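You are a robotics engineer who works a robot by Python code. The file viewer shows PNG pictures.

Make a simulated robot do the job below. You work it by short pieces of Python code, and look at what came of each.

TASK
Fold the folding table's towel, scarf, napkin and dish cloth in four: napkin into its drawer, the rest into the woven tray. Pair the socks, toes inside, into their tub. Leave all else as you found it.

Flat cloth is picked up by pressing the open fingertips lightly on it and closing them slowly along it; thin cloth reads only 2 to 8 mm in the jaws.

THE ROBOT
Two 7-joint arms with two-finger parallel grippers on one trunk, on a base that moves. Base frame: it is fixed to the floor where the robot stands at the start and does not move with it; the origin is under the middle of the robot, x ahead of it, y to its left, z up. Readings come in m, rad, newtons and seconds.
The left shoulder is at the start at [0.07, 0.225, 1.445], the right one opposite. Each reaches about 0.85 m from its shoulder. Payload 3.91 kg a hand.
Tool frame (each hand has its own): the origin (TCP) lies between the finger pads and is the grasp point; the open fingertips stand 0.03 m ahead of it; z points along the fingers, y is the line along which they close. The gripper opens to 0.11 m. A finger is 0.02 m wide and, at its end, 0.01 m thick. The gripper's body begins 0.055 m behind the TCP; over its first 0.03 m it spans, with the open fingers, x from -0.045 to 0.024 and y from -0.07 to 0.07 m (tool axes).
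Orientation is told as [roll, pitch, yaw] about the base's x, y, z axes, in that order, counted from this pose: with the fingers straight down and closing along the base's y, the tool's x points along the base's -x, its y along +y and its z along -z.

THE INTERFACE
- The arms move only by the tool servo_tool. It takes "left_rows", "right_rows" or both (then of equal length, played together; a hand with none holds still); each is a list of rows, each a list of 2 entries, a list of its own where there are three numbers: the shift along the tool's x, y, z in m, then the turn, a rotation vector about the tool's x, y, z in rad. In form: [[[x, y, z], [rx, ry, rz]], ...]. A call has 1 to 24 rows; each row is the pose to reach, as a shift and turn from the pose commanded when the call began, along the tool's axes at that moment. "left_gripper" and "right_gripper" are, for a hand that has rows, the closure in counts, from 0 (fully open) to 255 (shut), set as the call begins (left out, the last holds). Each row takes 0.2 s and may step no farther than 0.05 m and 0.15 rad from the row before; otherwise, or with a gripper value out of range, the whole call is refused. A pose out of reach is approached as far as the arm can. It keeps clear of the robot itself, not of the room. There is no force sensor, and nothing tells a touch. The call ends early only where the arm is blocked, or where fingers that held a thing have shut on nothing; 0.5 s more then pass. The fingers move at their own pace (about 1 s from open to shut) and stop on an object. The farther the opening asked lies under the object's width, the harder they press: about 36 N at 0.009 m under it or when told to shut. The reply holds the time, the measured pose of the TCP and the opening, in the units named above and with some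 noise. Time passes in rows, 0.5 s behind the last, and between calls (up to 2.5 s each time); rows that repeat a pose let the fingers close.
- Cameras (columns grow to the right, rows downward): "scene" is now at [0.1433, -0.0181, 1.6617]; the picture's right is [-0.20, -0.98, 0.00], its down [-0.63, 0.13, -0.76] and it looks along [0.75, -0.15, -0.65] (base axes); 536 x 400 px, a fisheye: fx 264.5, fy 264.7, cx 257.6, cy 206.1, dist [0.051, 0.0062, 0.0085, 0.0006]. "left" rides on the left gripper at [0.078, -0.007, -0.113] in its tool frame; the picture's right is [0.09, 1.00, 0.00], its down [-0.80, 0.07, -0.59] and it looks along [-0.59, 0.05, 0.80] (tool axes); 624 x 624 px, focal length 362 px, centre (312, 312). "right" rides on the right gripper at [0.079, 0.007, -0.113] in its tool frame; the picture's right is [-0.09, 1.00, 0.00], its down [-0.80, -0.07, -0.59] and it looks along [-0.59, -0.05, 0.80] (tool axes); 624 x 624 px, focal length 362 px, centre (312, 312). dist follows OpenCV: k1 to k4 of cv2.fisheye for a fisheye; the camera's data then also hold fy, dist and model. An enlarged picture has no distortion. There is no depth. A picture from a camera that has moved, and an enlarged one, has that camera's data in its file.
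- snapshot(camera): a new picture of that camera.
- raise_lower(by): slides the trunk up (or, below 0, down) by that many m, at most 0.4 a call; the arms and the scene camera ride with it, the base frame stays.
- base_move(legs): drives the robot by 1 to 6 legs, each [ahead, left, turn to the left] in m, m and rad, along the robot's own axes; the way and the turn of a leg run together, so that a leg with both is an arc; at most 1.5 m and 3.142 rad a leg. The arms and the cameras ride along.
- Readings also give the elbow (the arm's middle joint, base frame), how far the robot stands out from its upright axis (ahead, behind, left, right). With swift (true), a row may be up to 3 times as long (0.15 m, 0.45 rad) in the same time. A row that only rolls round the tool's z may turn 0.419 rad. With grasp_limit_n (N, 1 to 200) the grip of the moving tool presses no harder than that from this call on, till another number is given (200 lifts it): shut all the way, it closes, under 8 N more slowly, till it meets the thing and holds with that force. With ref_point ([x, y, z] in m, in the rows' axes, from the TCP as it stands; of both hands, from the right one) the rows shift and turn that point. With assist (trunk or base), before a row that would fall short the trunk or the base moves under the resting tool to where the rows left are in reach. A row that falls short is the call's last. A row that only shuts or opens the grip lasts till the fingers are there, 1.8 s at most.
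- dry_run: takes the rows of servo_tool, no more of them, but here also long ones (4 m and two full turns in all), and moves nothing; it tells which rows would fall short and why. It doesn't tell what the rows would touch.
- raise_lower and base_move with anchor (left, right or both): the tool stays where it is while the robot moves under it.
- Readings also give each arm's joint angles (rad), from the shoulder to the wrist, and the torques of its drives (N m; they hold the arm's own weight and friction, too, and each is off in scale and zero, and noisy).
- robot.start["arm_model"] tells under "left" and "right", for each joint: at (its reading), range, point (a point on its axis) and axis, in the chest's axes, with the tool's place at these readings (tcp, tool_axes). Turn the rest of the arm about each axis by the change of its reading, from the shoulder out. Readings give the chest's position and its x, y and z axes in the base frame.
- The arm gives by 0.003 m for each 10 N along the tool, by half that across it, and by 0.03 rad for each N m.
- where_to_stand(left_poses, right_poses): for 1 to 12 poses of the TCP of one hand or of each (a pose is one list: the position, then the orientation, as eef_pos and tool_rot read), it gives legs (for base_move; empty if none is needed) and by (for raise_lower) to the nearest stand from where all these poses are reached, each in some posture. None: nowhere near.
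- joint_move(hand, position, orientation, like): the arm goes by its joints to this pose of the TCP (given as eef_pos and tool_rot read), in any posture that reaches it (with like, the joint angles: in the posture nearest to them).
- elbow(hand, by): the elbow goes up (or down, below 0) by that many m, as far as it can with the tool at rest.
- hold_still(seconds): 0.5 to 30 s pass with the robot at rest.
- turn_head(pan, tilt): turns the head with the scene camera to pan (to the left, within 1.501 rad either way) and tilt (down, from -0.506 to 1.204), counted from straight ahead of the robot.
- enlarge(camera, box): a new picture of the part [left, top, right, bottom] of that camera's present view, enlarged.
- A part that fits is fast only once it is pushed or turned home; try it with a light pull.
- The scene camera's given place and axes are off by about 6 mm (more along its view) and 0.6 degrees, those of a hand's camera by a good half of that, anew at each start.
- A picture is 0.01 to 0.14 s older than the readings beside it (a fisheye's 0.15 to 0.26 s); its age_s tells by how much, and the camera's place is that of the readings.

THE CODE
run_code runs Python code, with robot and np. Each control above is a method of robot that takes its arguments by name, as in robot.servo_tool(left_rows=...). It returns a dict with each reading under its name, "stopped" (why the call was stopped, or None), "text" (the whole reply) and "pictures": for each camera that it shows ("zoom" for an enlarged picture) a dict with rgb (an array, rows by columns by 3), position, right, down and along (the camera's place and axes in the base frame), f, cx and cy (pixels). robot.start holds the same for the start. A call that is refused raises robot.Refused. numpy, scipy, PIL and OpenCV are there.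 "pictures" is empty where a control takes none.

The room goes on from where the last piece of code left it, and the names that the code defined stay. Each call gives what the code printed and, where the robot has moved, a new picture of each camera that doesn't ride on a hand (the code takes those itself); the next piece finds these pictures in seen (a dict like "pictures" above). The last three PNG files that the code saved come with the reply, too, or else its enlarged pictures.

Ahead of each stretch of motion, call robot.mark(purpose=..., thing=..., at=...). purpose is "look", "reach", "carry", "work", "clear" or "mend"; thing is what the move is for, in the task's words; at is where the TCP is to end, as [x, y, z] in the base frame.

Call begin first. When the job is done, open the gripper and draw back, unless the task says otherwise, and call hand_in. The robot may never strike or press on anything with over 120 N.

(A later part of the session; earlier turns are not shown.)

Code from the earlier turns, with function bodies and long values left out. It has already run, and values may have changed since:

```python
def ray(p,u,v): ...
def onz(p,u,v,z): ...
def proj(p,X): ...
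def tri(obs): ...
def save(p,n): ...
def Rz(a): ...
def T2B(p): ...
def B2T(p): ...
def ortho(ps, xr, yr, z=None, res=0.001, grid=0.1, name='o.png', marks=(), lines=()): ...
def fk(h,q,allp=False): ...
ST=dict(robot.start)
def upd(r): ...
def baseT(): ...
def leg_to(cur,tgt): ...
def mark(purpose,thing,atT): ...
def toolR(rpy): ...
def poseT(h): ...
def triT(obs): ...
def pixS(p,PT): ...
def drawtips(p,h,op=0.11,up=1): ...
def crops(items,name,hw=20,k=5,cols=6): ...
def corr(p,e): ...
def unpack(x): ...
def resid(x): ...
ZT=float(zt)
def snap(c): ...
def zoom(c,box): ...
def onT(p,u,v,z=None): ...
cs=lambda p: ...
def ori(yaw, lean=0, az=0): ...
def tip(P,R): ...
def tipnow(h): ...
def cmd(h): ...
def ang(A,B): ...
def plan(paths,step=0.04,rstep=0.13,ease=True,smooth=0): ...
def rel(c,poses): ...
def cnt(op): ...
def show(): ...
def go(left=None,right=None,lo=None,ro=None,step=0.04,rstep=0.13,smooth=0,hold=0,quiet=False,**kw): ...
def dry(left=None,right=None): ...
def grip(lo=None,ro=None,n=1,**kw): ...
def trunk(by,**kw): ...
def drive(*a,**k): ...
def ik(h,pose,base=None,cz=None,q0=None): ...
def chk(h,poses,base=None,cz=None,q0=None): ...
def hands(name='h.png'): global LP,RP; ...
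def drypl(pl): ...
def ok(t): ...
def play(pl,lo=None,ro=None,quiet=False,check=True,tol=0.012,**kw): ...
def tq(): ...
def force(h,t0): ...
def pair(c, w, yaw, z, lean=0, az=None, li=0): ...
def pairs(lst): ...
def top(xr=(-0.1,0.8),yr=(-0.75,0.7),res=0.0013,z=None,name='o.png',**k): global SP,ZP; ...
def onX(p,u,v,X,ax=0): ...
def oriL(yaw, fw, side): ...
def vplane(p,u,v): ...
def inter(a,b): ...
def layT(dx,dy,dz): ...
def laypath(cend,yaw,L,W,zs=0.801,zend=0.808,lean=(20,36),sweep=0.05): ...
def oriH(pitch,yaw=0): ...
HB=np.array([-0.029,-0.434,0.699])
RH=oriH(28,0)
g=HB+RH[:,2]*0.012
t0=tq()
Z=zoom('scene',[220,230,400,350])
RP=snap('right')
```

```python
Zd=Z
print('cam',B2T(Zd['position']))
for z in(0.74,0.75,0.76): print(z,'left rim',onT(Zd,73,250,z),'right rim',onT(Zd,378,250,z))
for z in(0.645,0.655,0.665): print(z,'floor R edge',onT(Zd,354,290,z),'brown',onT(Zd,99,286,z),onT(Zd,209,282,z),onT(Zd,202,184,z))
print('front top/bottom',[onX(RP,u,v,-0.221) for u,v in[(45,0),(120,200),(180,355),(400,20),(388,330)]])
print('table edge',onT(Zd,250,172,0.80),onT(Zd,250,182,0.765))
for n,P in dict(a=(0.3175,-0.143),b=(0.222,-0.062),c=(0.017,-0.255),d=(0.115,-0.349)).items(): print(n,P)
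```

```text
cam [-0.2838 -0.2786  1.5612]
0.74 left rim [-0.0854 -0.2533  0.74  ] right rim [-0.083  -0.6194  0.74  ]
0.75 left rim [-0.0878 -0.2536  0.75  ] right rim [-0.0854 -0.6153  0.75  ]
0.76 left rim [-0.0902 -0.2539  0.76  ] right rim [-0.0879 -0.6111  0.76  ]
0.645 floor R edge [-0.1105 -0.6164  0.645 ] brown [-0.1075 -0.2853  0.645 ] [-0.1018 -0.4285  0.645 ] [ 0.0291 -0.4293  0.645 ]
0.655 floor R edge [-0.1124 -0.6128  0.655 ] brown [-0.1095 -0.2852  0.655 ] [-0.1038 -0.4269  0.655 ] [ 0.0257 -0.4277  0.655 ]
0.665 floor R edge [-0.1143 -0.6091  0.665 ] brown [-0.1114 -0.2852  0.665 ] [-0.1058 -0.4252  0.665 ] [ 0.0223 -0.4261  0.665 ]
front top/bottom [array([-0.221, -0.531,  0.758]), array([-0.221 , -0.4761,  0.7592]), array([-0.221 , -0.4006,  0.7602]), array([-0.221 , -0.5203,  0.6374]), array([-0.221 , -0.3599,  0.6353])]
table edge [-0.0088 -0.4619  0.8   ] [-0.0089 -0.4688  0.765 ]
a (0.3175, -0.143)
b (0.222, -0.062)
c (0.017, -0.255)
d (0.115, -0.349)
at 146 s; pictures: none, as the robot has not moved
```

```python
PN=np.array([0.166,-0.202]);YN=-46.7
gp=g+[-0.222,0,0]
mark('reach','napkin',[*PN,0.83])
go(right=tip(gp,RH),ro=0.034,hold=1,quiet=True,grasp_limit_n=25)
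cl=cmd('left');lp=tip([0.10,0.10,0.95],ori(-100,15,-20))
R_=[tip(gp-RH[:,2]*0.035,RH),tip([-0.265,-0.45,0.80],ori(75,45,0)),tip([-0.12,-0.40,0.875],ori(30,20,0)),tip([0.10,-0.26,0.875],ori(-30,8,0)),tip([*PN,0.835],ori(YN))]
L_=[cl,cl,tip([0.15,0.01,0.93],ori(-120,16,-35)),lp,lp]
pl=plan({'left':L_,'right':R_},smooth=1);print(len(pl['left']),drypl(pl))
play(pl,ro=0.10)
RP=snap('right');save(RP,'h.png')
_=ortho([RP],(0.0,0.35),(-0.38,-0.03),z=ZT+0.003,res=0.0005,grid=0.05,name='o.png',marks=[PN])
```

```text
23 right hand would fall short: row 20, 23 (row 20: the arm would meet the robot's body; short by 0.033 m and 0.122 rad; the last pose is in reach with the trunk moved by -0.3 m; with assist the robot looks for a place from which the rows are in reach)
DRY: right hand would fall short: row 20, 23 (row 20: the arm would meet the robot's body; short by 0.033 m and 0.122 rad; the last pose is in reach with the trunk moved by -0.3 m; with assist the robot looks for a place from which the rows are in reach)
Traceback (most recent call last):
  File "code62", line 10, in <module>
    play(pl,ro=0.10)
    ~~~~^^^^^^^^^^^^
  File "code20", line 7, in play
    if not ok(t): print('DRY:',t); raise RuntimeError('not moved')
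                                   ^^^^^^^^^^^^^^^^^^^^^^^^^^^^^^^
RuntimeError: not moved
at 147 s; pictures: scene
```

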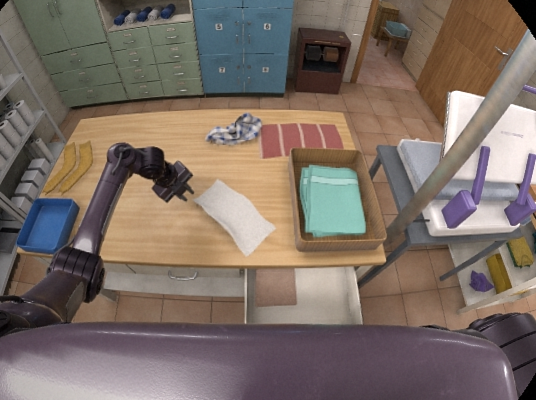

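```python
lp=tip([0.10,0.10,1.0],ori(-100,20,-20))
R_=[tip(gp-RH[:,2]*0.035,RH),tip([-0.265,-0.45,0.80],ori(75,45,0)),tip([-0.12,-0.40,0.885],ori(40,22,0)),tip([0.10,-0.26,0.925],ori(-25,10,10)),tip([*PN,0.925],ori(YN))]
L_=[cl,cl,tip([0.15,0.01,0.95],ori(-120,18,-35)),lp,lp]
pl=plan({'left':L_,'right':R_},smooth=1);print(len(pl['left']),drypl(pl))
play(pl,ro=0.10)
trunk(-0.09);show()
RP=snap('right');save(RP,'h.png')
_=ortho([RP],(0.0,0.35),(-0.38,-0.03),z=ZT+0.003,res=0.0005,grid=0.05,name='o.png',marks=[PN])
```

```text
23 right hand would fall short: row 16, 20, 21, 22, 23 (row 16: the arm would meet the robot's body; short by 0.01 m and 0.035 rad; the last pose is in reach with the trunk moved by -0.2 m; with assist the robot looks for a place from which the rows are in reach)
DRY: right hand would fall short: row 16, 20, 21, 22, 23 (row 16: the arm would meet the robot's body; short by 0.01 m and 0.035 rad; the last pose is in reach with the trunk moved by -0.2 m; with assist the robot looks for a place from which the rows are in reach)
Traceback (most recent call last):
  File "code63", line 6, in <module>
    play(pl,ro=0.10)
    ~~~~^^^^^^^^^^^^
  File "code20", line 7, in play
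    if not ok(t): print('DRY:',t); raise RuntimeError('not moved')
                                   ^^^^^^^^^^^^^^^^^^^^^^^^^^^^^^^
RuntimeError: not moved
at 147 s; pictures: scene
```

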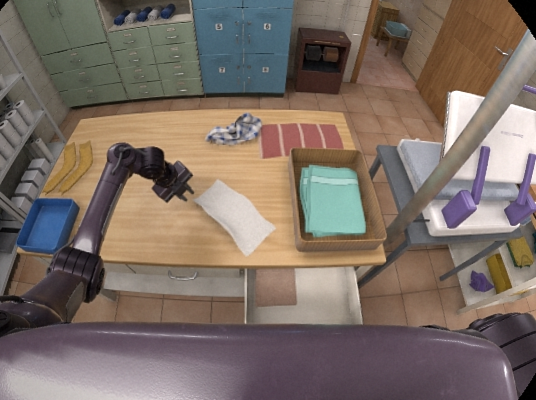

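```python
for dy in(0.06,0.09):
  for zz in(0.925,0.96):
    R_=[tip(gp-RH[:,2]*0.035,RH),tip([-0.265,-0.45,0.80],ori(75,45,0)),tip([-0.12,-0.42,0.885],ori(45,25,0)),tip([0.08,-0.26-dy,zz],ori(-20,14,10)),tip([PN[0],PN[1]-dy,zz],ori(YN))]
    print(dy,zz,drypl(plan({'right':R_},smooth=1)))
```

```text
0.06 0.925 right hand would fall short: row 22, 23 (row 22: the arm would meet the robot's body; short by 0.024 m and 0.122 rad; another posture of the arm reaches the last pose; with assist the robot looks for a place from which the rows are in reach)
0.06 0.96 right hand would fall short: row 23 (row 23: the arm would meet the robot's body; short by 0.013 m and 0.052 rad; the last pose is in reach with the trunk moved by -0.05 m; with assist the robot looks for a place from which the rows are in reach)
0.09 0.925 right hand would fall short: row 23 (row 23: the arm would meet the robot's body; short by 0.017 m and 0.07 rad; another posture of the arm reaches the last pose; with assist the robot looks for a place from which the rows are in reach)
0.09 0.96 every row is in reach
at 147 s; pictures: scene
```

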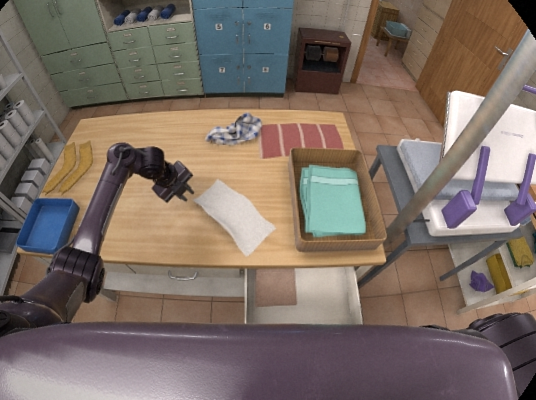

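```python
dy=0.11;zz=0.955
R_=[tip(gp-RH[:,2]*0.035,RH),tip([-0.265,-0.45,0.80],ori(75,45,0)),tip([-0.12,-0.42,0.885],ori(45,25,0)),tip([0.08,-0.26-dy,zz],ori(-20,14,10)),tip([PN[0],PN[1]-dy,zz],ori(YN))]
lp=tip([0.12,0.0,1.0],ori(-100,20,-10))
L_=[cl,cl,tip([0.16,-0.03,0.95],ori(-120,18,-30)),lp,lp]
go(L_,R_,ro=0.10,smooth=1)
b=baseT();drive([b[0],b[1]+dy,b[2]])
trunk(-0.125);show()
RP=snap('right');save(RP,'h.png')
_=ortho([RP],(0.0,0.35),(-0.38,-0.03),z=ZT+0.003,res=0.0005,grid=0.05,name='o.png',marks=[PN])
```

```text
left tip [ 0.1191 -0.0004  1.0007] err [-0.0008 -0.0003  0.0007] open 0.0204 elb [-0.21  0.19  1.22] q [ 0.69  0.93 -0.67  1.78 -1.44 -0.58  0.31]
right tip [ 0.1649 -0.3115  0.9563] err [-0.001   0.0007  0.0013] open 0.1001 elb [-0.15 -0.44  1.13] q [ 0.64 -0.15 -0.56  1.12  0.89 -1.84  0.48]
legs [[0.   0.11 0.  ]] base [-0.4064 -0.1601  0.0095]
chest z 1.2315
left tip [0.1199 0.1102 0.8773] err [0. 0. 0.] open 0.0204 elb [-0.21  0.3   1.1 ] q [ 0.7   0.93 -0.67  1.78 -1.44 -0.58  0.32]
right tip [ 0.1661 -0.2009  0.8326] err [0. 0. 0.] open 0.1001 elb [-0.15 -0.33  1.  ] q [ 0.64 -0.15 -0.55  1.12  0.88 -1.84  0.5 ]
at 157 s; pictures: scene, h.png, o.png
```

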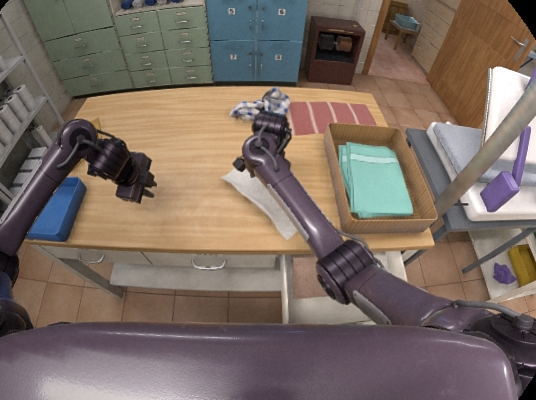

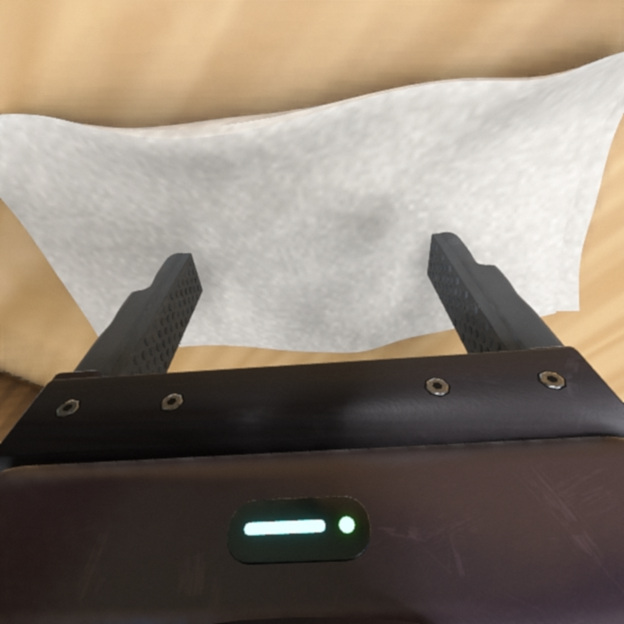

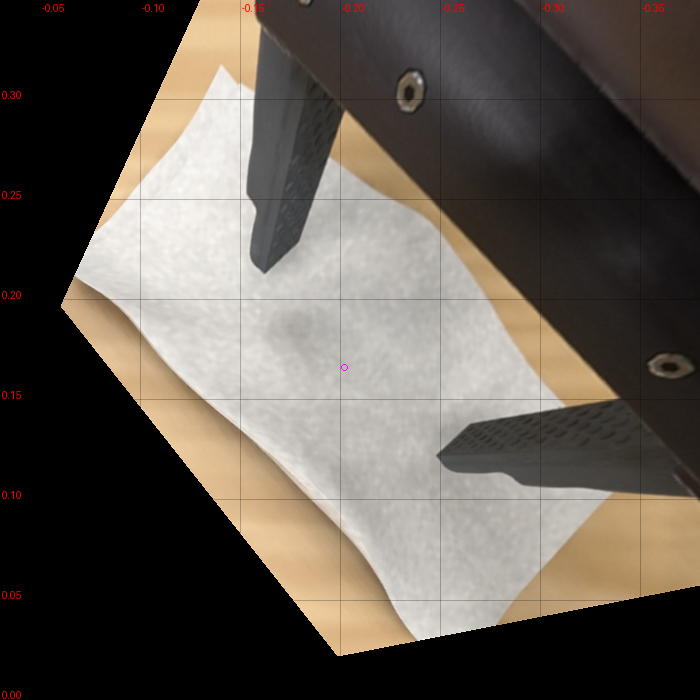

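```python
t0=tq()
go(right=tip([0.166,-0.202,0.7998],ori(YN)),step=0.012);print(force('right',t0))
mark('work','napkin',[*PN,0.83])
t=ST['time'];grip(ro=0,grasp_limit_n=12);print(ST['time']-t)
RP=snap('right');save(RP,'h.png')
Z=zoom('scene',[205,150,325,250]);save(Z,'z.png')
```

```text
left tip [0.1193 0.1103 0.8765] err [0. 0. 0.] open 0.0204 elb [-0.21  0.3   1.1 ] q [ 0.7   0.93 -0.67  1.78 -1.44 -0.58  0.32]
right tip [ 0.166  -0.2016  0.8016] err [0.     0.0003 0.0018] open 0.0998 elb [-0.16 -0.32  1.  ] q [ 0.6  -0.2  -0.47  1.05  0.85 -1.73  0.47]
[ 0.1 -1.2  4.2]
left tip [0.1198 0.1102 0.8761] err [0. 0. 0.] open 0.0204 elb [-0.21  0.3   1.1 ] q [ 0.7   0.93 -0.67  1.78 -1.44 -0.58  0.32]
right tip [ 0.166  -0.202   0.8016] err [-0.0002  0.      0.0018] open 0.0298 elb [-0.16 -0.32  1.  ] q [ 0.6  -0.2  -0.48  1.06  0.86 -1.73  0.48]
5.5
at 164 s; pictures: scene, h.png, z.png
```

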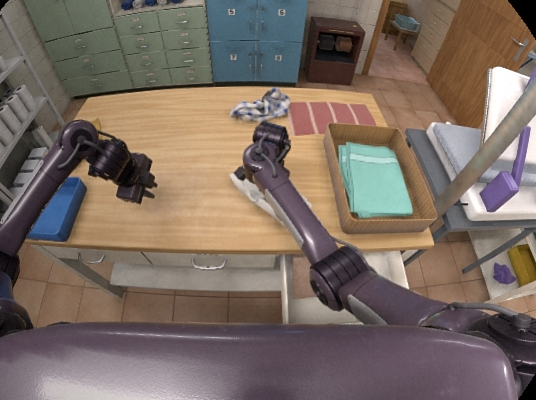

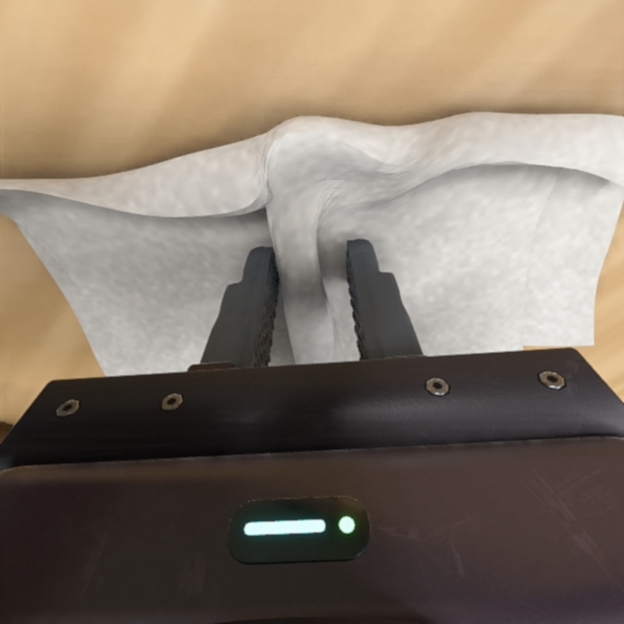

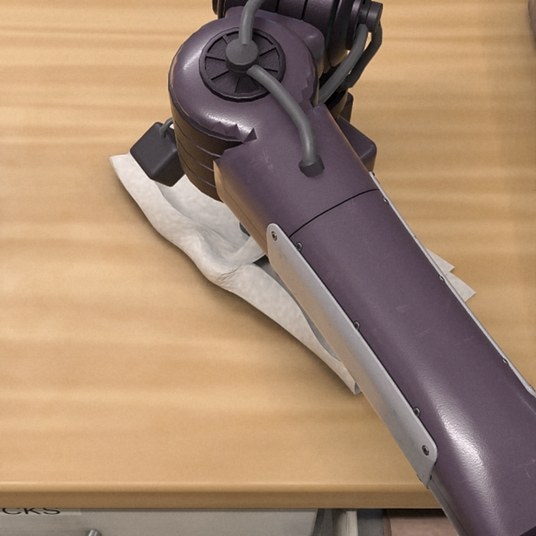

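```python
mark('mend','napkin',[0.134,-0.168,0.83])
grip(ro=0.10,n=1,grasp_limit_n=25,quiet=True)
RP=snap('right');save(RP,'z.png')
dc=np.array([-0.686,0.728])
pl=plan({'right':[tip([*PN,0.808],ori(YN)),tip([*(PN+dc*0.045),0.808],ori(YN)),tip([*(PN+dc*0.047),0.7998],ori(YN))]},step=0.012);print(drypl(pl))
```

```text
right hand would fall short: row 7 (row 7: the arm would meet the robot's body; short by 0.005 m and 0.0 rad; the last pose is in reach with the trunk moved by -0.05 m; with assist the robot looks for a place from which the rows are in reach)
at 166 s; pictures: scene, z.png
```

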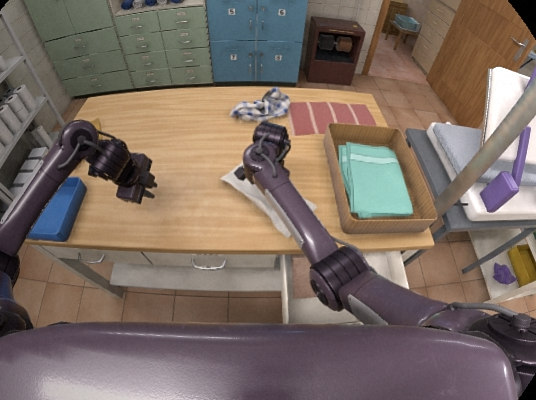

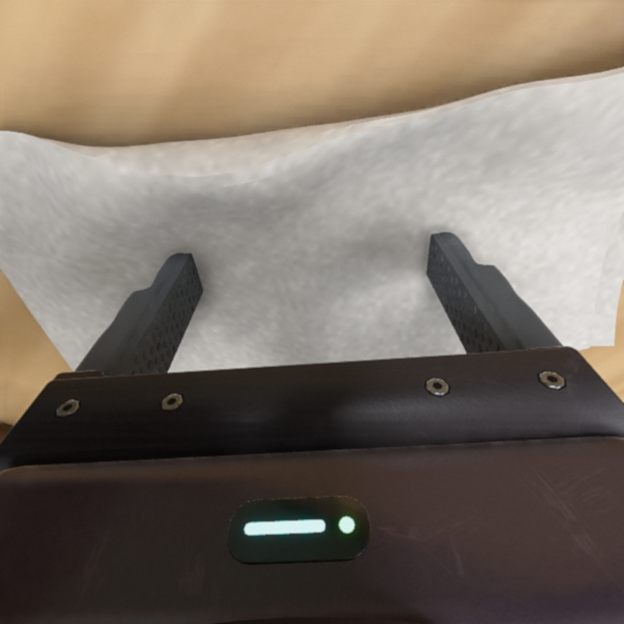

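```python
Ro=ori(YN,8,133.3)
go(right=[tip([*PN,0.81],ori(YN,3,133.3)),tip([*(PN+dc*0.046),0.809],Ro),tip([*(PN+dc*0.048),0.8010],Ro)],ro=0.095,step=0.012)
RP=snap('right');save(RP,'z.png')
```

```text
DRY: right hand would fall short: row 4, 5, 6, 7 (row 4: the arm would meet the robot's body; short by 0.01 m and 0.017 rad; the last pose is in reach with the trunk moved by -0.05 m; with assist the robot looks for a place from which the rows are in reach)
Traceback (most recent call last):
  File "code68", line 3, in <module>
    go(right=[tip([*PN,0.81],ori(YN,3,133.3)),tip([*(PN+dc*0.046),0.809],Ro),tip([*(PN+dc*0.048),0.8010],Ro)],ro=0.095,step=0.012)
    ~~^^^^^^^^^^^^^^^^^^^^^^^^^^^^^^^^^^^^^^^^^^^^^^^^^^^^^^^^^^^^^^^^^^^^^^^^^^^^^^^^^^^^^^^^^^^^^^^^^^^^^^^^^^^^^^^^^^^^^^^^^^^^
  File "code16", line 53, in go
    return play(pl,lo,ro,quiet,**kw)
  File "code20", line 7, in play
    if not ok(t): print('DRY:',t); raise RuntimeError('not moved')
                                   ^^^^^^^^^^^^^^^^^^^^^^^^^^^^^^^
RuntimeError: not moved
at 166 s; pictures: scene
```

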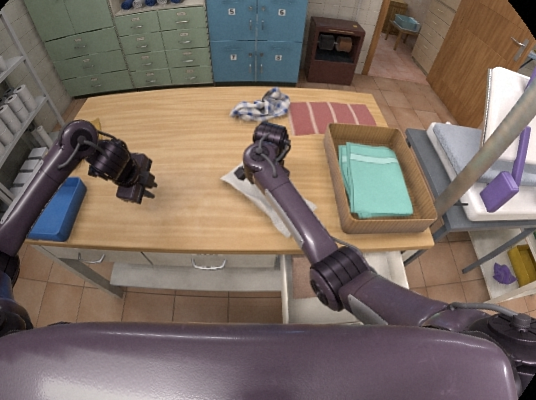

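```python
for ln in(0,-4,-8,-12):
    Ro=ori(YN,ln,133.3)
    print(ln,drypl(plan({'right':[tip([*PN,0.81],ori(YN,ln/2,133.3)),tip([*(PN+dc*0.046),0.809],Ro),tip([*(PN+dc*0.048),0.8010],Ro)]},step=0.012)))
```

```text
0 right hand would fall short: row 7 (row 7: the arm would meet the robot's body; short by 0.004 m and 0.0 rad; the last pose is in reach with the trunk moved by -0.05 m; with assist the robot looks for a place from which the rows are in reach)
-4 every row is in reach
-8 every row is in reach
-12 every row is in reach
at 166 s; pictures: scene
```

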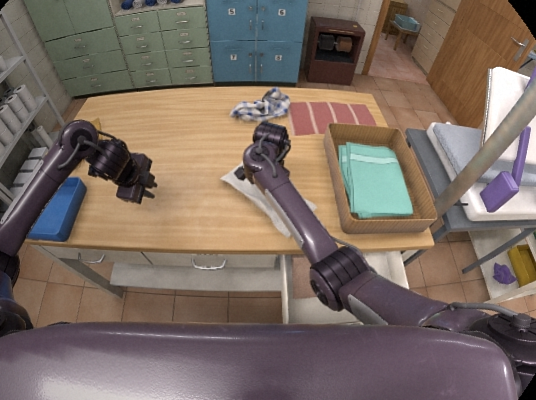

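```python
Ro=ori(YN,-5,133.3)
go(right=[tip([*PN,0.81],ori(YN,-2,133.3)),tip([*(PN+dc*0.046),0.809],Ro),tip([*(PN+dc*0.048),0.8005],Ro)],ro=0.095,step=0.012)
RP=snap('right');save(RP,'z.png')
```

```text
left tip [0.1197 0.11   0.8764] err [0. 0. 0.] open 0.0204 elb [-0.21  0.3   1.1 ] q [ 0.7   0.93 -0.67  1.78 -1.44 -0.58  0.32]
right tip [ 0.1328 -0.1676  0.8025] err [-0.0003 -0.0007  0.002 ] open 0.0943 elb [-0.17 -0.33  0.99] q [ 0.55 -0.16 -0.71  1.17  0.94 -1.76  0.58]
at 168 s; pictures: scene, z.png
```

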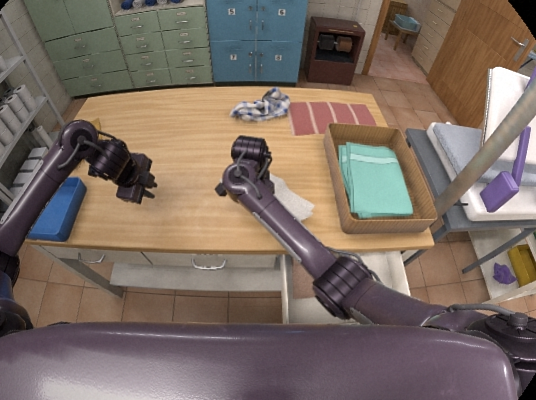

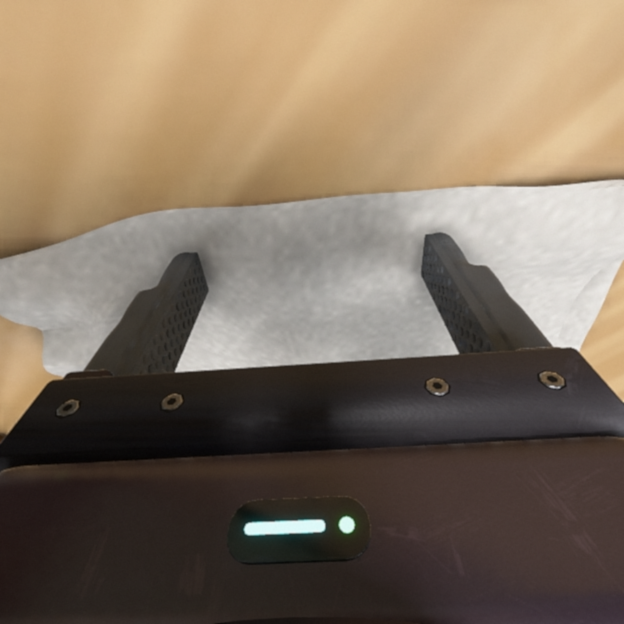

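```python
_=ortho([RP],(-0.02,0.35),(-0.38,-0.01),z=ZT+0.003,res=0.0005,grid=0.05,name='o2.png',marks=[PN+dc*0.048])
_=top((-0.02,0.35),(-0.38,-0.01),0.0005,grid=0.05,z=0.803)
```

```text
at 168 s; pictures: o2.png, o.png
```

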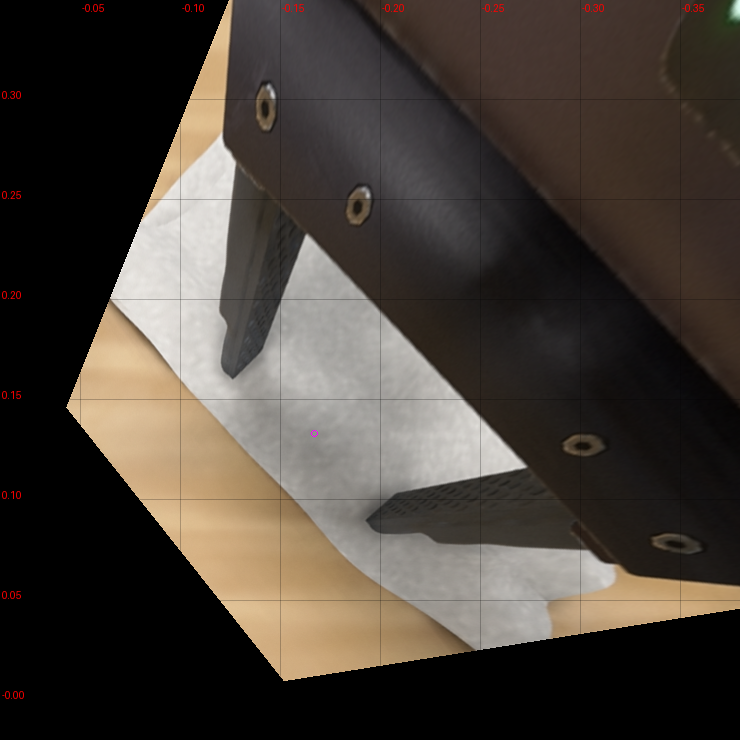

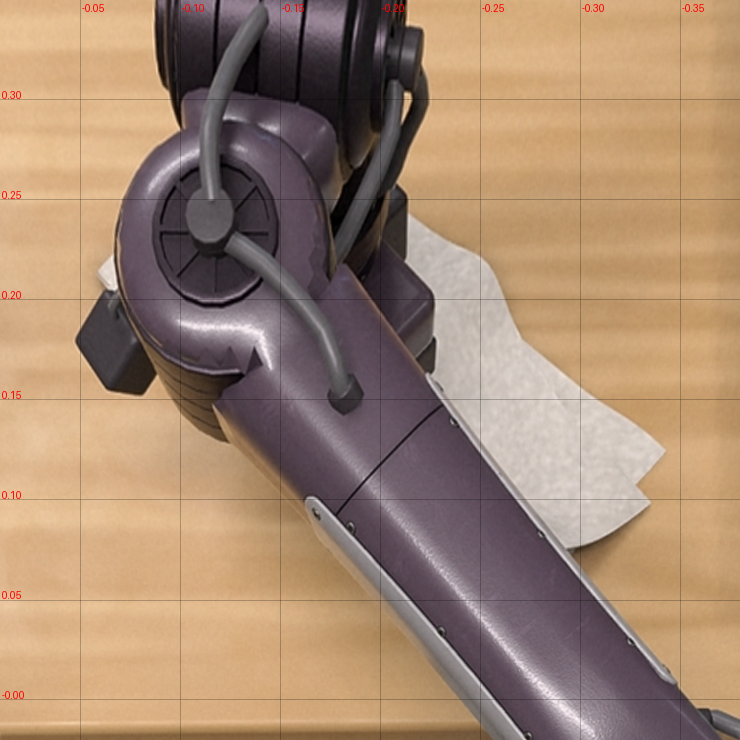

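```python
LP=snap('left');save(LP,'h.png')
Z=zoom('scene',[255,160,325,230]);save(Z,'z.png')
a=zoom('right',[0,200,200,400]);save(a,'a.png')
```

```text
at 168 s; pictures: h.png, z.png, a.png
```

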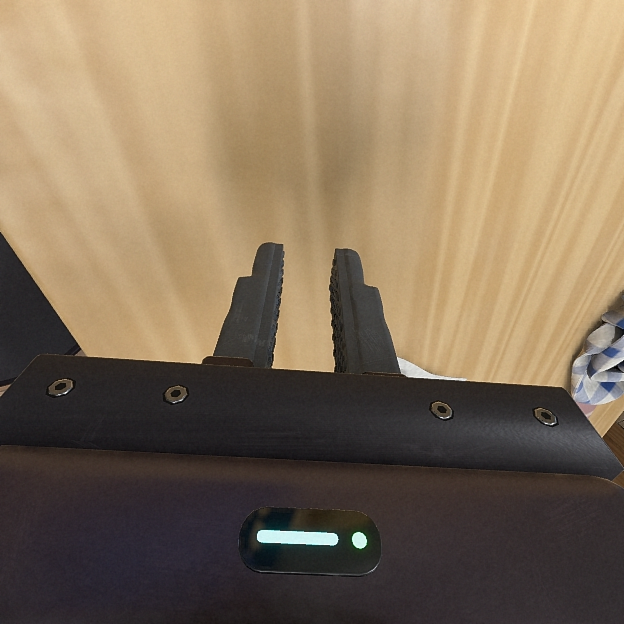

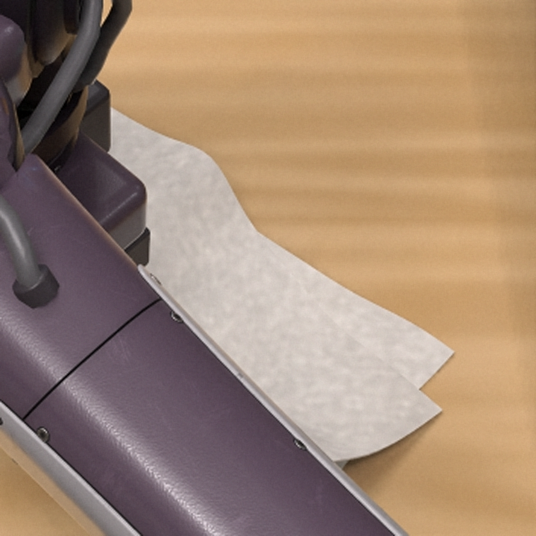

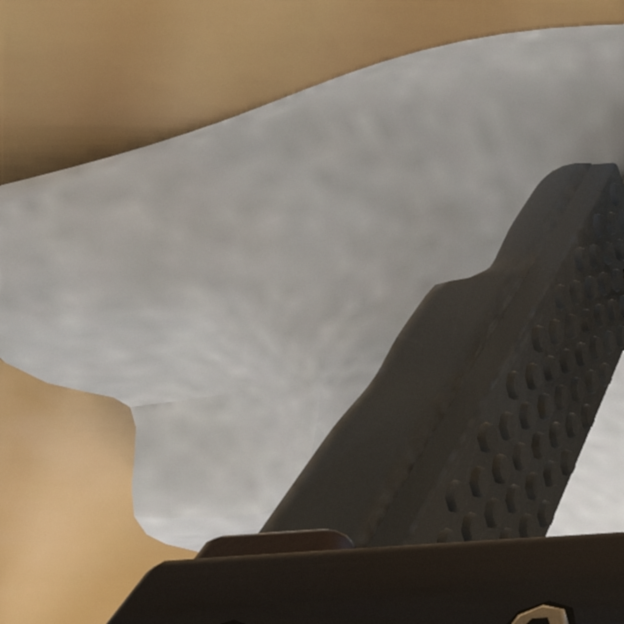

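```python
mark('work','napkin',[0.133,-0.167,0.83])
t=ST['time'];grip(ro=0,grasp_limit_n=25);print(ST['time']-t)
RP=snap('right');save(RP,'h.png')
_=top((-0.02,0.35),(-0.38,-0.01),0.0005,grid=0.05,z=0.803)
```

```text
left tip [0.1198 0.1103 0.8761] err [0. 0. 0.] open 0.0204 elb [-0.21  0.3   1.1 ] q [ 0.7   0.93 -0.67  1.78 -1.44 -0.58  0.32]
right tip [ 0.1328 -0.1664  0.8024] err [-0.0003  0.0005  0.0019] open 0.0029 elb [-0.17 -0.32  0.99] q [ 0.55 -0.16 -0.71  1.17  0.94 -1.76  0.58]
5.5
at 173 s; pictures: scene, h.png, o.png
```

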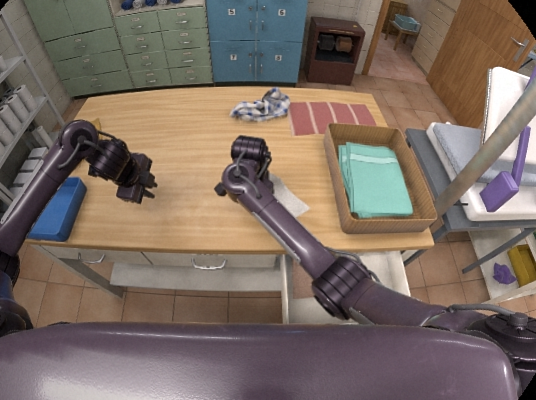

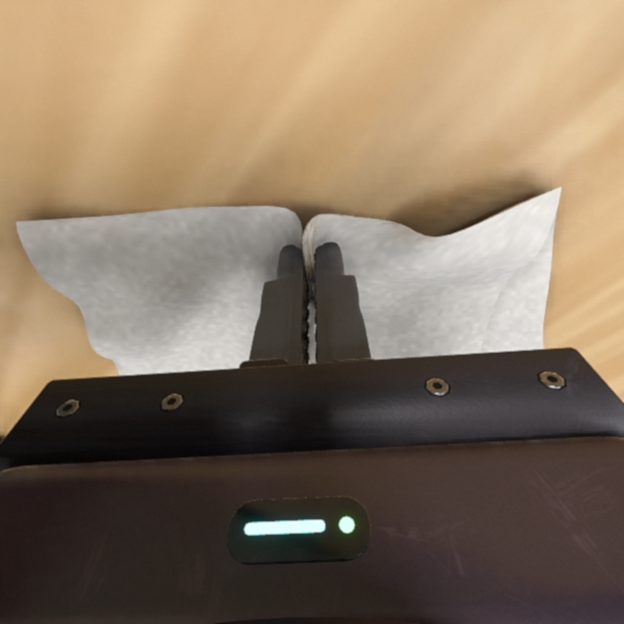

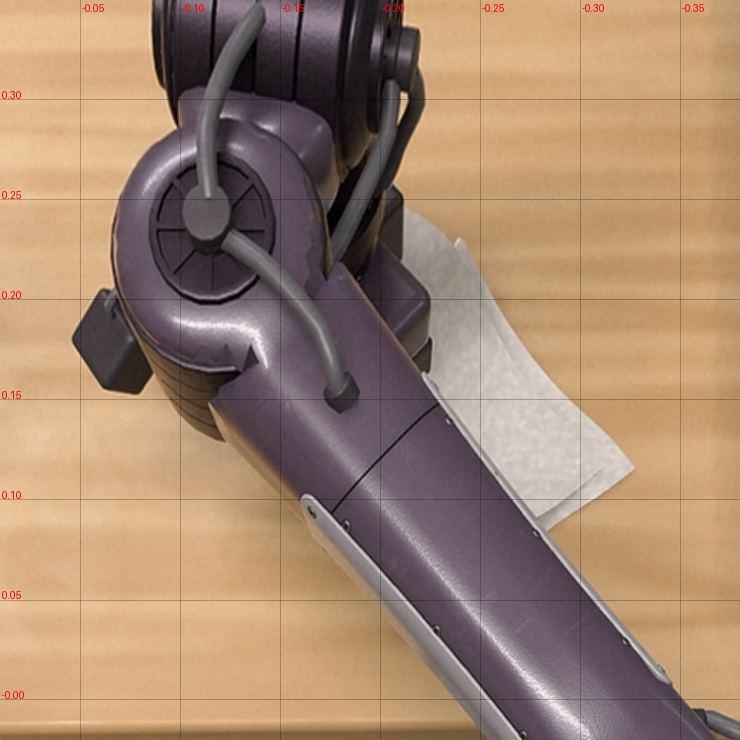

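```python
mark('work','napkin',[0.133,-0.167,0.97])
trunk(0.14);show()
hands()
uv=pixS(snap('scene'),[0.16,-0.2,0.88]);Z=zoom('scene',[uv[0]-55,uv[1]-55,uv[0]+55,uv[1]+55]);save(Z,'z.png')
```

```text
chest z 1.3719
left tip [0.1203 0.1108 1.015 ] err [0. 0. 0.] open 0.0204 elb [-0.21  0.3   1.24] q [ 0.69  0.93 -0.67  1.78 -1.44 -0.58  0.32]
right tip [ 0.1327 -0.1668  0.9388] err [0. 0. 0.] open 0.0029 elb [-0.17 -0.32  1.13] q [ 0.55 -0.17 -0.71  1.16  0.97 -1.75  0.56]
at 176 s; pictures: scene, h.png, z.png
```

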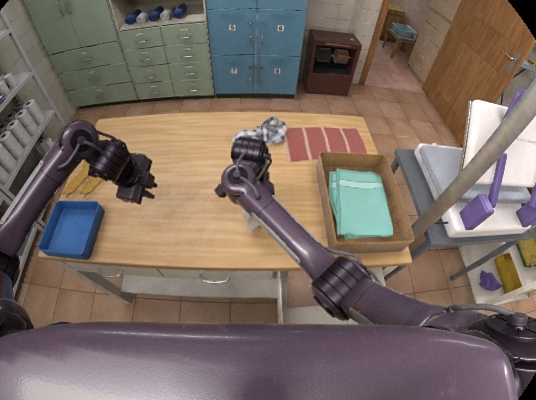

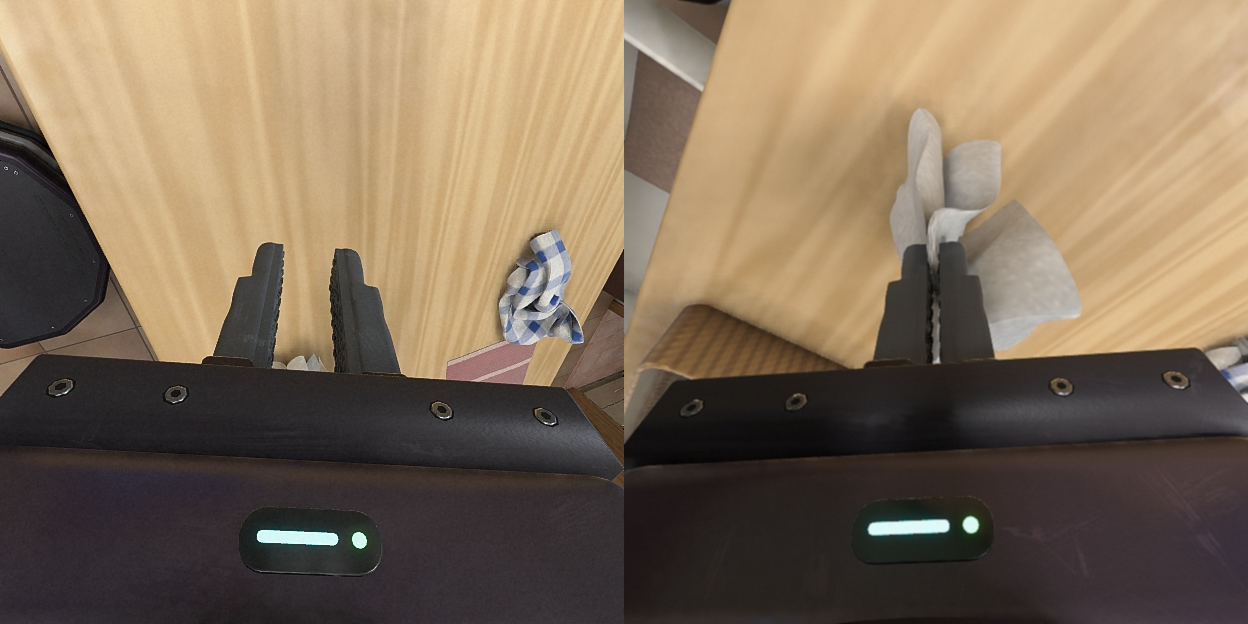

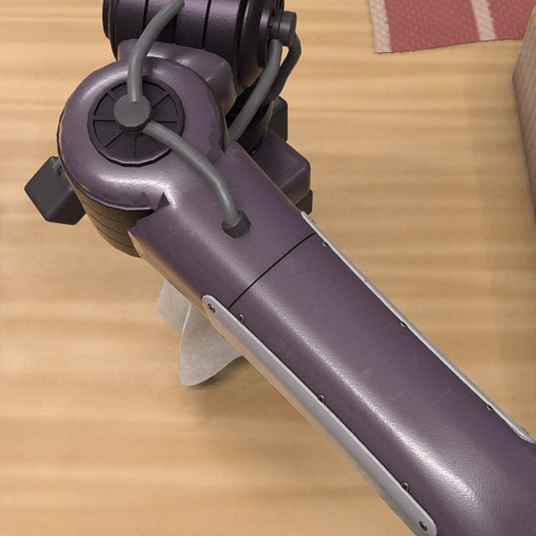

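```python
go(right=[tip([0.12,-0.20,0.975],ori(-70,15,100)),tip([0.10,-0.23,1.0],ori(-90,45,90))],step=0.02,rstep=0.1,smooth=1)
hands()
uv=pixS(snap('scene'),[0.10,-0.23,0.92]);Z=zoom('scene',[uv[0]-50,uv[1]-50,uv[0]+50,uv[1]+50]);save(Z,'z.png')
```

```text
DRY: right hand would fall short: row 9, 10, 11, 12, 13 (row 9: the arm would meet the robot's body; short by 0.007 m and 0.087 rad; another posture of the arm reaches the last pose; with assist the robot looks for a place from which the rows are in reach)
Traceback (most recent call last):
  File "code75", line 2, in <module>
    go(right=[tip([0.12,-0.20,0.975],ori(-70,15,100)),tip([0.10,-0.23,1.0],ori(-90,45,90))],step=0.02,rstep=0.1,smooth=1)
    ~~^^^^^^^^^^^^^^^^^^^^^^^^^^^^^^^^^^^^^^^^^^^^^^^^^^^^^^^^^^^^^^^^^^^^^^^^^^^^^^^^^^^^^^^^^^^^^^^^^^^^^^^^^^^^^^^^^^^
  File "code16", line 53, in go
    return play(pl,lo,ro,quiet,**kw)
  File "code20", line 7, in play
    if not ok(t): print('DRY:',t); raise RuntimeError('not moved')
                                   ^^^^^^^^^^^^^^^^^^^^^^^^^^^^^^^
RuntimeError: not moved
at 177 s; pictures: scene
```

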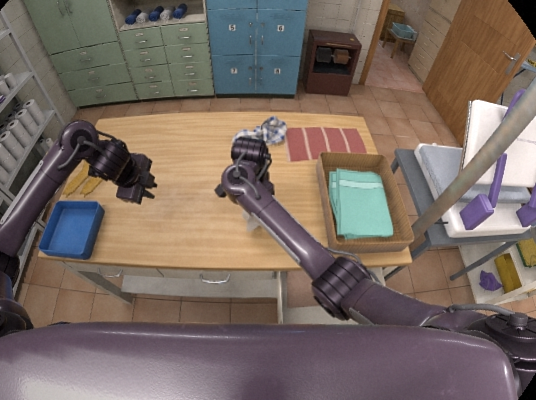

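```python
for yw in(-90,-110,-130):
  for P in([0.10,-0.20,0.99],[0.08,-0.15,0.99],[0.12,-0.17,0.98]):
    pa=[tip([0.125,-0.18,0.96],ori((yw-47)/2-10,10,(yw-47)/2+170)),tip(P,ori(yw,45,yw+180))]
    print(yw,P,drypl(plan({'right':pa},step=0.02,rstep=0.1,smooth=1))[:130])
```

```text
-90 [0.1, -0.2, 0.99] right hand would fall short: row 11, 12, 13, 14 (row 11: the arm would meet the robot's body; short by 0.007 m and 0.105 rad; anot
-90 [0.08, -0.15, 0.99] right hand would fall short: row 10, 11, 12, 13, 14 (row 10: the arm would meet the robot's body; short by 0.004 m and 0.052 rad; 
-90 [0.12, -0.17, 0.98] right hand would fall short: row 10, 11, 12, 13, 14 (row 10: the arm would meet the robot's body; short by 0.003 m and 0.14 rad; a
-110 [0.1, -0.2, 0.99] right hand would fall short: row 11, 12, 13, 14, 15, 16 (row 11: the arm would meet the robot's body; short by 0.004 m and 0.052 r
-110 [0.08, -0.15, 0.99] right hand would fall short: row 11, 12, 13, 14, 15, 16 (row 11: the arm would meet the robot's body; short by 0.008 m and 0.105 r
-110 [0.12, -0.17, 0.98] right hand would fall short: row 10, 11, 12, 13, 14, 15, 16 (row 10: the arm would meet the robot's body; short by 0.002 m and 0.0
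-130 [0.1, -0.2, 0.99] right hand would fall short: row 12, 13, 14, 15, 16, 17, 18, 19 (row 12: the arm would meet the robot's body; short by 0.003 m and
-130 [0.08, -0.15, 0.99] right hand would fall short: row 12, 13, 14, 15, 16, 17, 18, 19 (row 12: the arm would meet the robot's body; short by 0.007 m and
-130 [0.12, -0.17, 0.98] right hand would fall short: row 12, 13, 14, 15, 16, 17, 18, 19 (row 12: the arm would meet the robot's body; short by 0.003 m and
at 177 s; pictures: scene
```

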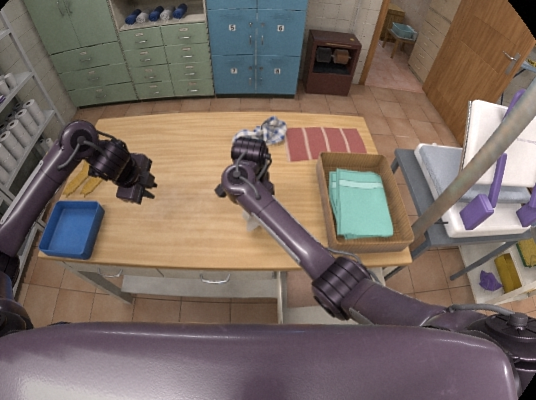

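```python
for yw in(-100,-120):
  for P in([0.12,-0.20,0.99],[0.12,-0.14,0.99]):
    pa=[tip([0.14,-0.17,0.95],ori(-65,22,15)),tip([0.14,-0.17,0.975],ori(-100,38,45)),tip(P,ori(yw,45,yw+180))]
    print(yw,P,drypl(plan({'right':pa},step=0.02,rstep=0.1,smooth=1))[:130])
```

```text
-100 [0.12, -0.2, 0.99] right hand would fall short: row 9, 15, 16, 17, 18 (row 9: the arm would meet the robot's body; short by 0.002 m and 0.087 rad; an
-100 [0.12, -0.14, 0.99] right hand would fall short: row 9, 15, 16, 17, 18 (row 9: the arm would meet the robot's body; short by 0.002 m and 0.087 rad; an
-120 [0.12, -0.2, 0.99] right hand would fall short: row 16, 17, 18, 19 (row 16: the arm would meet the robot's body; short by 0.004 m and 0.052 rad; anot
-120 [0.12, -0.14, 0.99] right hand would fall short: row 17, 18, 19 (row 17: the arm would meet the robot's body; short by 0.01 m and 0.14 rad; another po
at 177 s; pictures: scene
```

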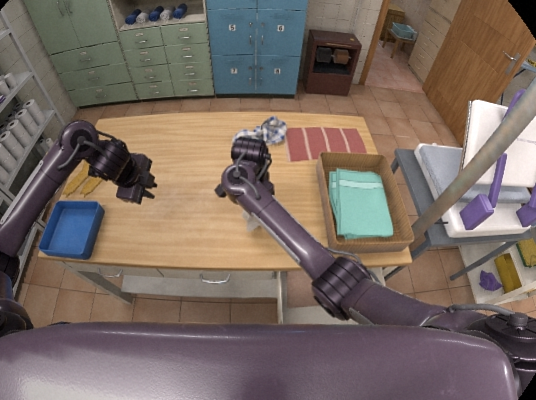

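```python
def trace(h,poses,every=2,**k):
    q=np.array(ST[h+'_joint angles'])
    for i,p in enumerate(poses):
        q,e,pts=ik(h,p,q0=q,**k)
        if i%every==0 or i==len(poses)-1: print(i+1,'%.3f'%e,np.round(q,2),np.round(pts[3],2),np.round(pts[5],2))
pa=[tip([0.14,-0.17,0.95],ori(-65,22,15)),tip([0.14,-0.17,0.975],ori(-100,38,45)),tip([0.12,-0.14,0.99],ori(-120,45,60))]
trace('right',plan({'right':pa},step=0.02,rstep=0.1,smooth=1)['right'])
print(drypl(plan({'right':pa},step=0.02,rstep=0.1,smooth=1)))
print([ (k,v) for k,v in LAST.items() if 'allow' in k])
```

```text
1 0.000 [ 0.52 -0.16 -0.69  1.19  0.98 -1.72  0.56] [-0.17 -0.32  1.13] [ 0.11 -0.16  1.16]
3 0.000 [ 0.42 -0.17 -0.63  1.32  1.05 -1.59  0.58] [-0.2  -0.32  1.11] [ 0.09 -0.17  1.16]
5 0.000 [ 0.29 -0.22 -0.53  1.45  1.05 -1.41  0.61] [-0.23 -0.31  1.1 ] [ 0.07 -0.19  1.16]
7 0.000 [ 0.2  -0.32 -0.39  1.53  0.99 -1.32  0.65] [-0.26 -0.28  1.1 ] [ 0.06 -0.21  1.16]
9 0.000 [ 0.14 -0.38 -0.27  1.61  0.81 -1.32  0.83] [-0.28 -0.27  1.1 ] [ 0.06 -0.23  1.16]
11 0.000 [ 0.06 -0.38 -0.16  1.7   0.31 -1.34  1.33] [-0.3  -0.27  1.1 ] [ 0.05 -0.24  1.15]
13 0.000 [ 0.02 -0.38 -0.01  1.74 -0.28 -1.31  1.93] [-0.31 -0.27  1.09] [ 0.05 -0.26  1.15]
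15 0.000 [ 0.07 -0.38  0.11  1.71 -0.73 -1.29  2.43] [-0.3  -0.27  1.1 ] [ 0.04 -0.27  1.15]
17 0.000 [ 0.12 -0.38  0.19  1.66 -1.07 -1.25  2.87] [-0.28 -0.28  1.1 ] [ 0.04 -0.27  1.15]
19 0.012 [ 0.1  -0.38  0.18  1.67 -1.07 -1.19  2.98] [-0.29 -0.28  1.1 ] [ 0.04 -0.27  1.14]
right hand would fall short: row 17, 18, 19 (row 17: the arm would meet the robot's body; short by 0.01 m and 0.14 rad; another posture of the arm reaches the last pose; with assist the robot looks for a place from which the rows are in reach)
[("right joints allow a turn about the tool's z of", [0.524, -0.524])]
at 177 s; pictures: scene
```

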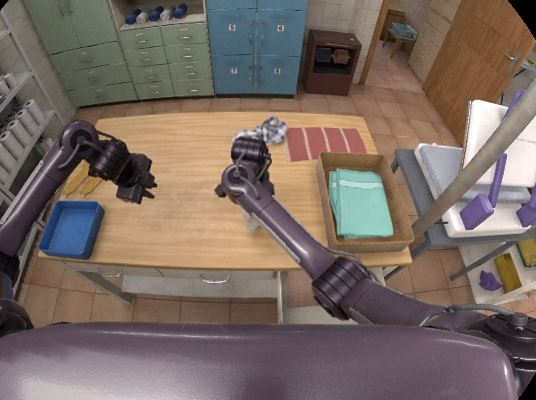

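```python
ZF=0.651
CAR=[tip([0.08,-0.20,0.985],ori(-47,18,10)),tip([-0.06,-0.33,0.985],ori(-47,22,0)),tip([-0.10,-0.48,0.94],ori(-47,14,-10)),tip([-0.10,-0.575,0.86],ori(-47,5,-20)),tip([-0.10,-0.58,0.82],ori(-47,5,-45))]
DRG=[tip([-0.10,-0.53,0.805],ori(-47,8,-80)),tip([-0.10,-0.48,0.785],ori(-47,12,-90)),tip([-0.10,-0.44,0.74],ori(-47,18,-90)),tip([-0.10,-0.41,0.69],ori(-47,22,-90)),tip([-0.10,-0.40,0.67],ori(-47,24,-90))]
pl=plan({'right':CAR},step=0.03,smooth=1);print(len(pl['right']),drypl(pl))
pl=plan({'right':CAR+DRG},step=0.03,smooth=1);print(len(pl['right']),drypl(pl));trace('right',pl['right'],3)
```

```text
21 right hand would fall short: row 20, 21 (row 20: the arm would meet the robot's body; short by 0.005 m and 0.0 rad; another posture of the arm reaches the last pose; with assist the robot looks for a place from which the rows are in reach)
30 right hand would fall short: row 17, 18, 19, 20, 21, 22, 23, 24 (row 17: the arm would meet the robot's body; short by 0.022 m and 0.035 rad; another posture of the arm reaches the last pose; with assist the robot looks for a place from which the rows are in reach)
1 0.000 [ 0.5  -0.09 -0.75  1.3   1.   -1.78  0.56] [-0.18 -0.34  1.12] [ 0.1  -0.17  1.17]
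4 0.000 [ 0.3   0.21 -0.88  1.85  1.14 -1.74  0.59] [-0.23 -0.43  1.09] [-0.   -0.22  1.19]
7 0.000 [ 0.16  0.49 -0.95  2.15  1.21 -1.71  0.66] [-0.28 -0.51  1.11] [-0.07 -0.28  1.19]
10 0.000 [-0.12  0.66 -0.86  2.37  1.38 -1.56  0.48] [-0.35 -0.56  1.13] [-0.14 -0.34  1.19]
13 0.000 [-0.45  0.29 -0.3   2.35  1.45 -1.55 -0.21] [-0.44 -0.47  1.1 ] [-0.15 -0.41  1.17]
16 0.000 [-0.41  0.04  0.1   2.19  1.43 -1.62 -0.66] [-0.43 -0.4   1.09] [-0.15 -0.49  1.14]
19 0.000 [-0.18 -0.09  0.42  1.88  1.33 -1.58 -0.92] [-0.37 -0.37  1.07] [-0.12 -0.56  1.09]
22 0.000 [-0.06 -0.34  0.59  1.74  1.09 -1.22 -0.89] [-0.34 -0.3   1.09] [-0.11 -0.52  1.03]
25 0.000 [-0.22 -0.38  0.28  1.67  1.06 -0.98 -0.56] [-0.38 -0.28  1.09] [-0.1  -0.42  0.99]
28 0.000 [-0.21 -0.38  0.16  1.36  0.97 -0.7  -0.22] [-0.37 -0.28  1.09] [-0.1  -0.34  0.91]
30 0.000 [-0.12 -0.38  0.15  1.12  0.95 -0.56 -0.07] [-0.35 -0.28  1.09] [-0.1  -0.31  0.87]
at 177 s; pictures: scene
```

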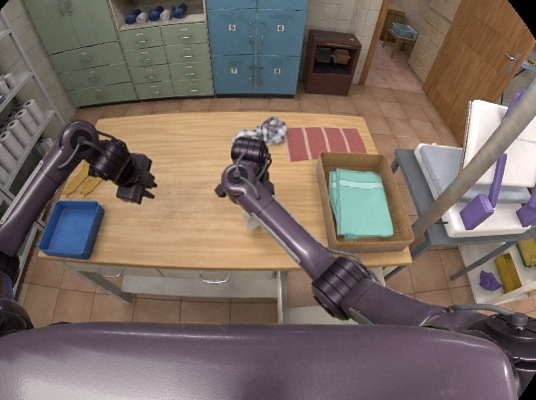

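```python
mark('reach','napkin',[0.18,-0.05,0.95])
go(left=[tip([0.19,0.02,0.955],ori(-105,50,-100))],ro=None,lo=0.06,step=0.03)
LP=snap('left');uv=pixS(LP,[0.15,-0.18,0.89]);print(uv)
a=zoom('left',[uv[0]-130,uv[1]-130,uv[0]+130,uv[1]+130]);save(np.rot90(a['rgb'],2),'h.png');ZL=a
b=zoom('right',[220,90,490,360]);save(b,'z.png');ZR=b
```

```text
left tip [0.1921 0.0199 0.9562] err [ 0.0021 -0.0001  0.0012] open 0.0602 elb [-0.06  0.14  1.28] q [ 1.29  0.3  -2.07  0.35 -0.96  1.3   0.05]
right tip [ 0.1332 -0.167   0.9392] err [0. 0. 0.] open 0.0029 elb [-0.17 -0.32  1.13] q [ 0.55 -0.16 -0.72  1.17  0.97 -1.76  0.56]
[304.0068 240.4272]
at 180 s; pictures: scene, h.png, z.png
```

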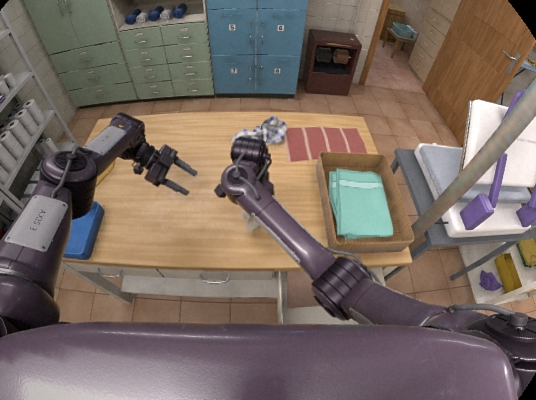

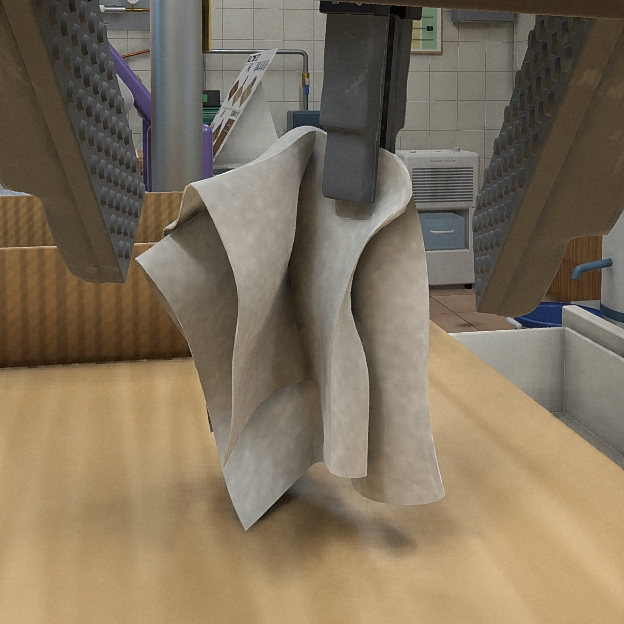

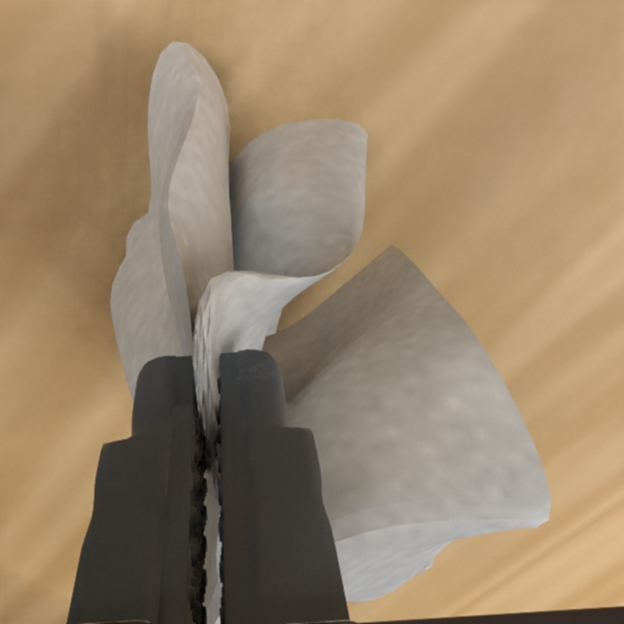

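```python
dd=np.array([np.cos(np.radians(-10)),np.sin(np.radians(-10))]);ce=np.array([0.055,-0.175])
def lp_(s,z,ln): return tip([*(ce+dd*s),z],ori(-47,ln,30+13*(ln-20)/15))
pa=[lp_(0.14,0.975,14),lp_(0.215,0.972,20),lp_(0.165,0.95,23),lp_(0.11,0.925,26),lp_(0.06,0.88,30),lp_(0.02,0.83,34),lp_(0,0.811,35)]
mark('mend','napkin',pa[-1][0])
go(right=pa,step=0.018,smooth=1)
_=top((-0.05,0.32),(-0.38,-0.01),0.0005,grid=0.05,z=0.805)
hands()
```

```text
left tip [0.191  0.0203 0.9556] err [0.0009 0.0003 0.0006] open 0.0602 elb [-0.06  0.14  1.28] q [ 1.29  0.3  -2.08  0.34 -0.95  1.3   0.06]
right tip [ 0.0549 -0.1752  0.8126] err [-0.0003 -0.0002  0.0015] open 0.0029 elb [-0.37 -0.37  1.07] q [-0.19 -0.05 -0.23  1.57 -0.32 -0.82  1.31]
at 188 s; pictures: scene, o.png, h.png
```

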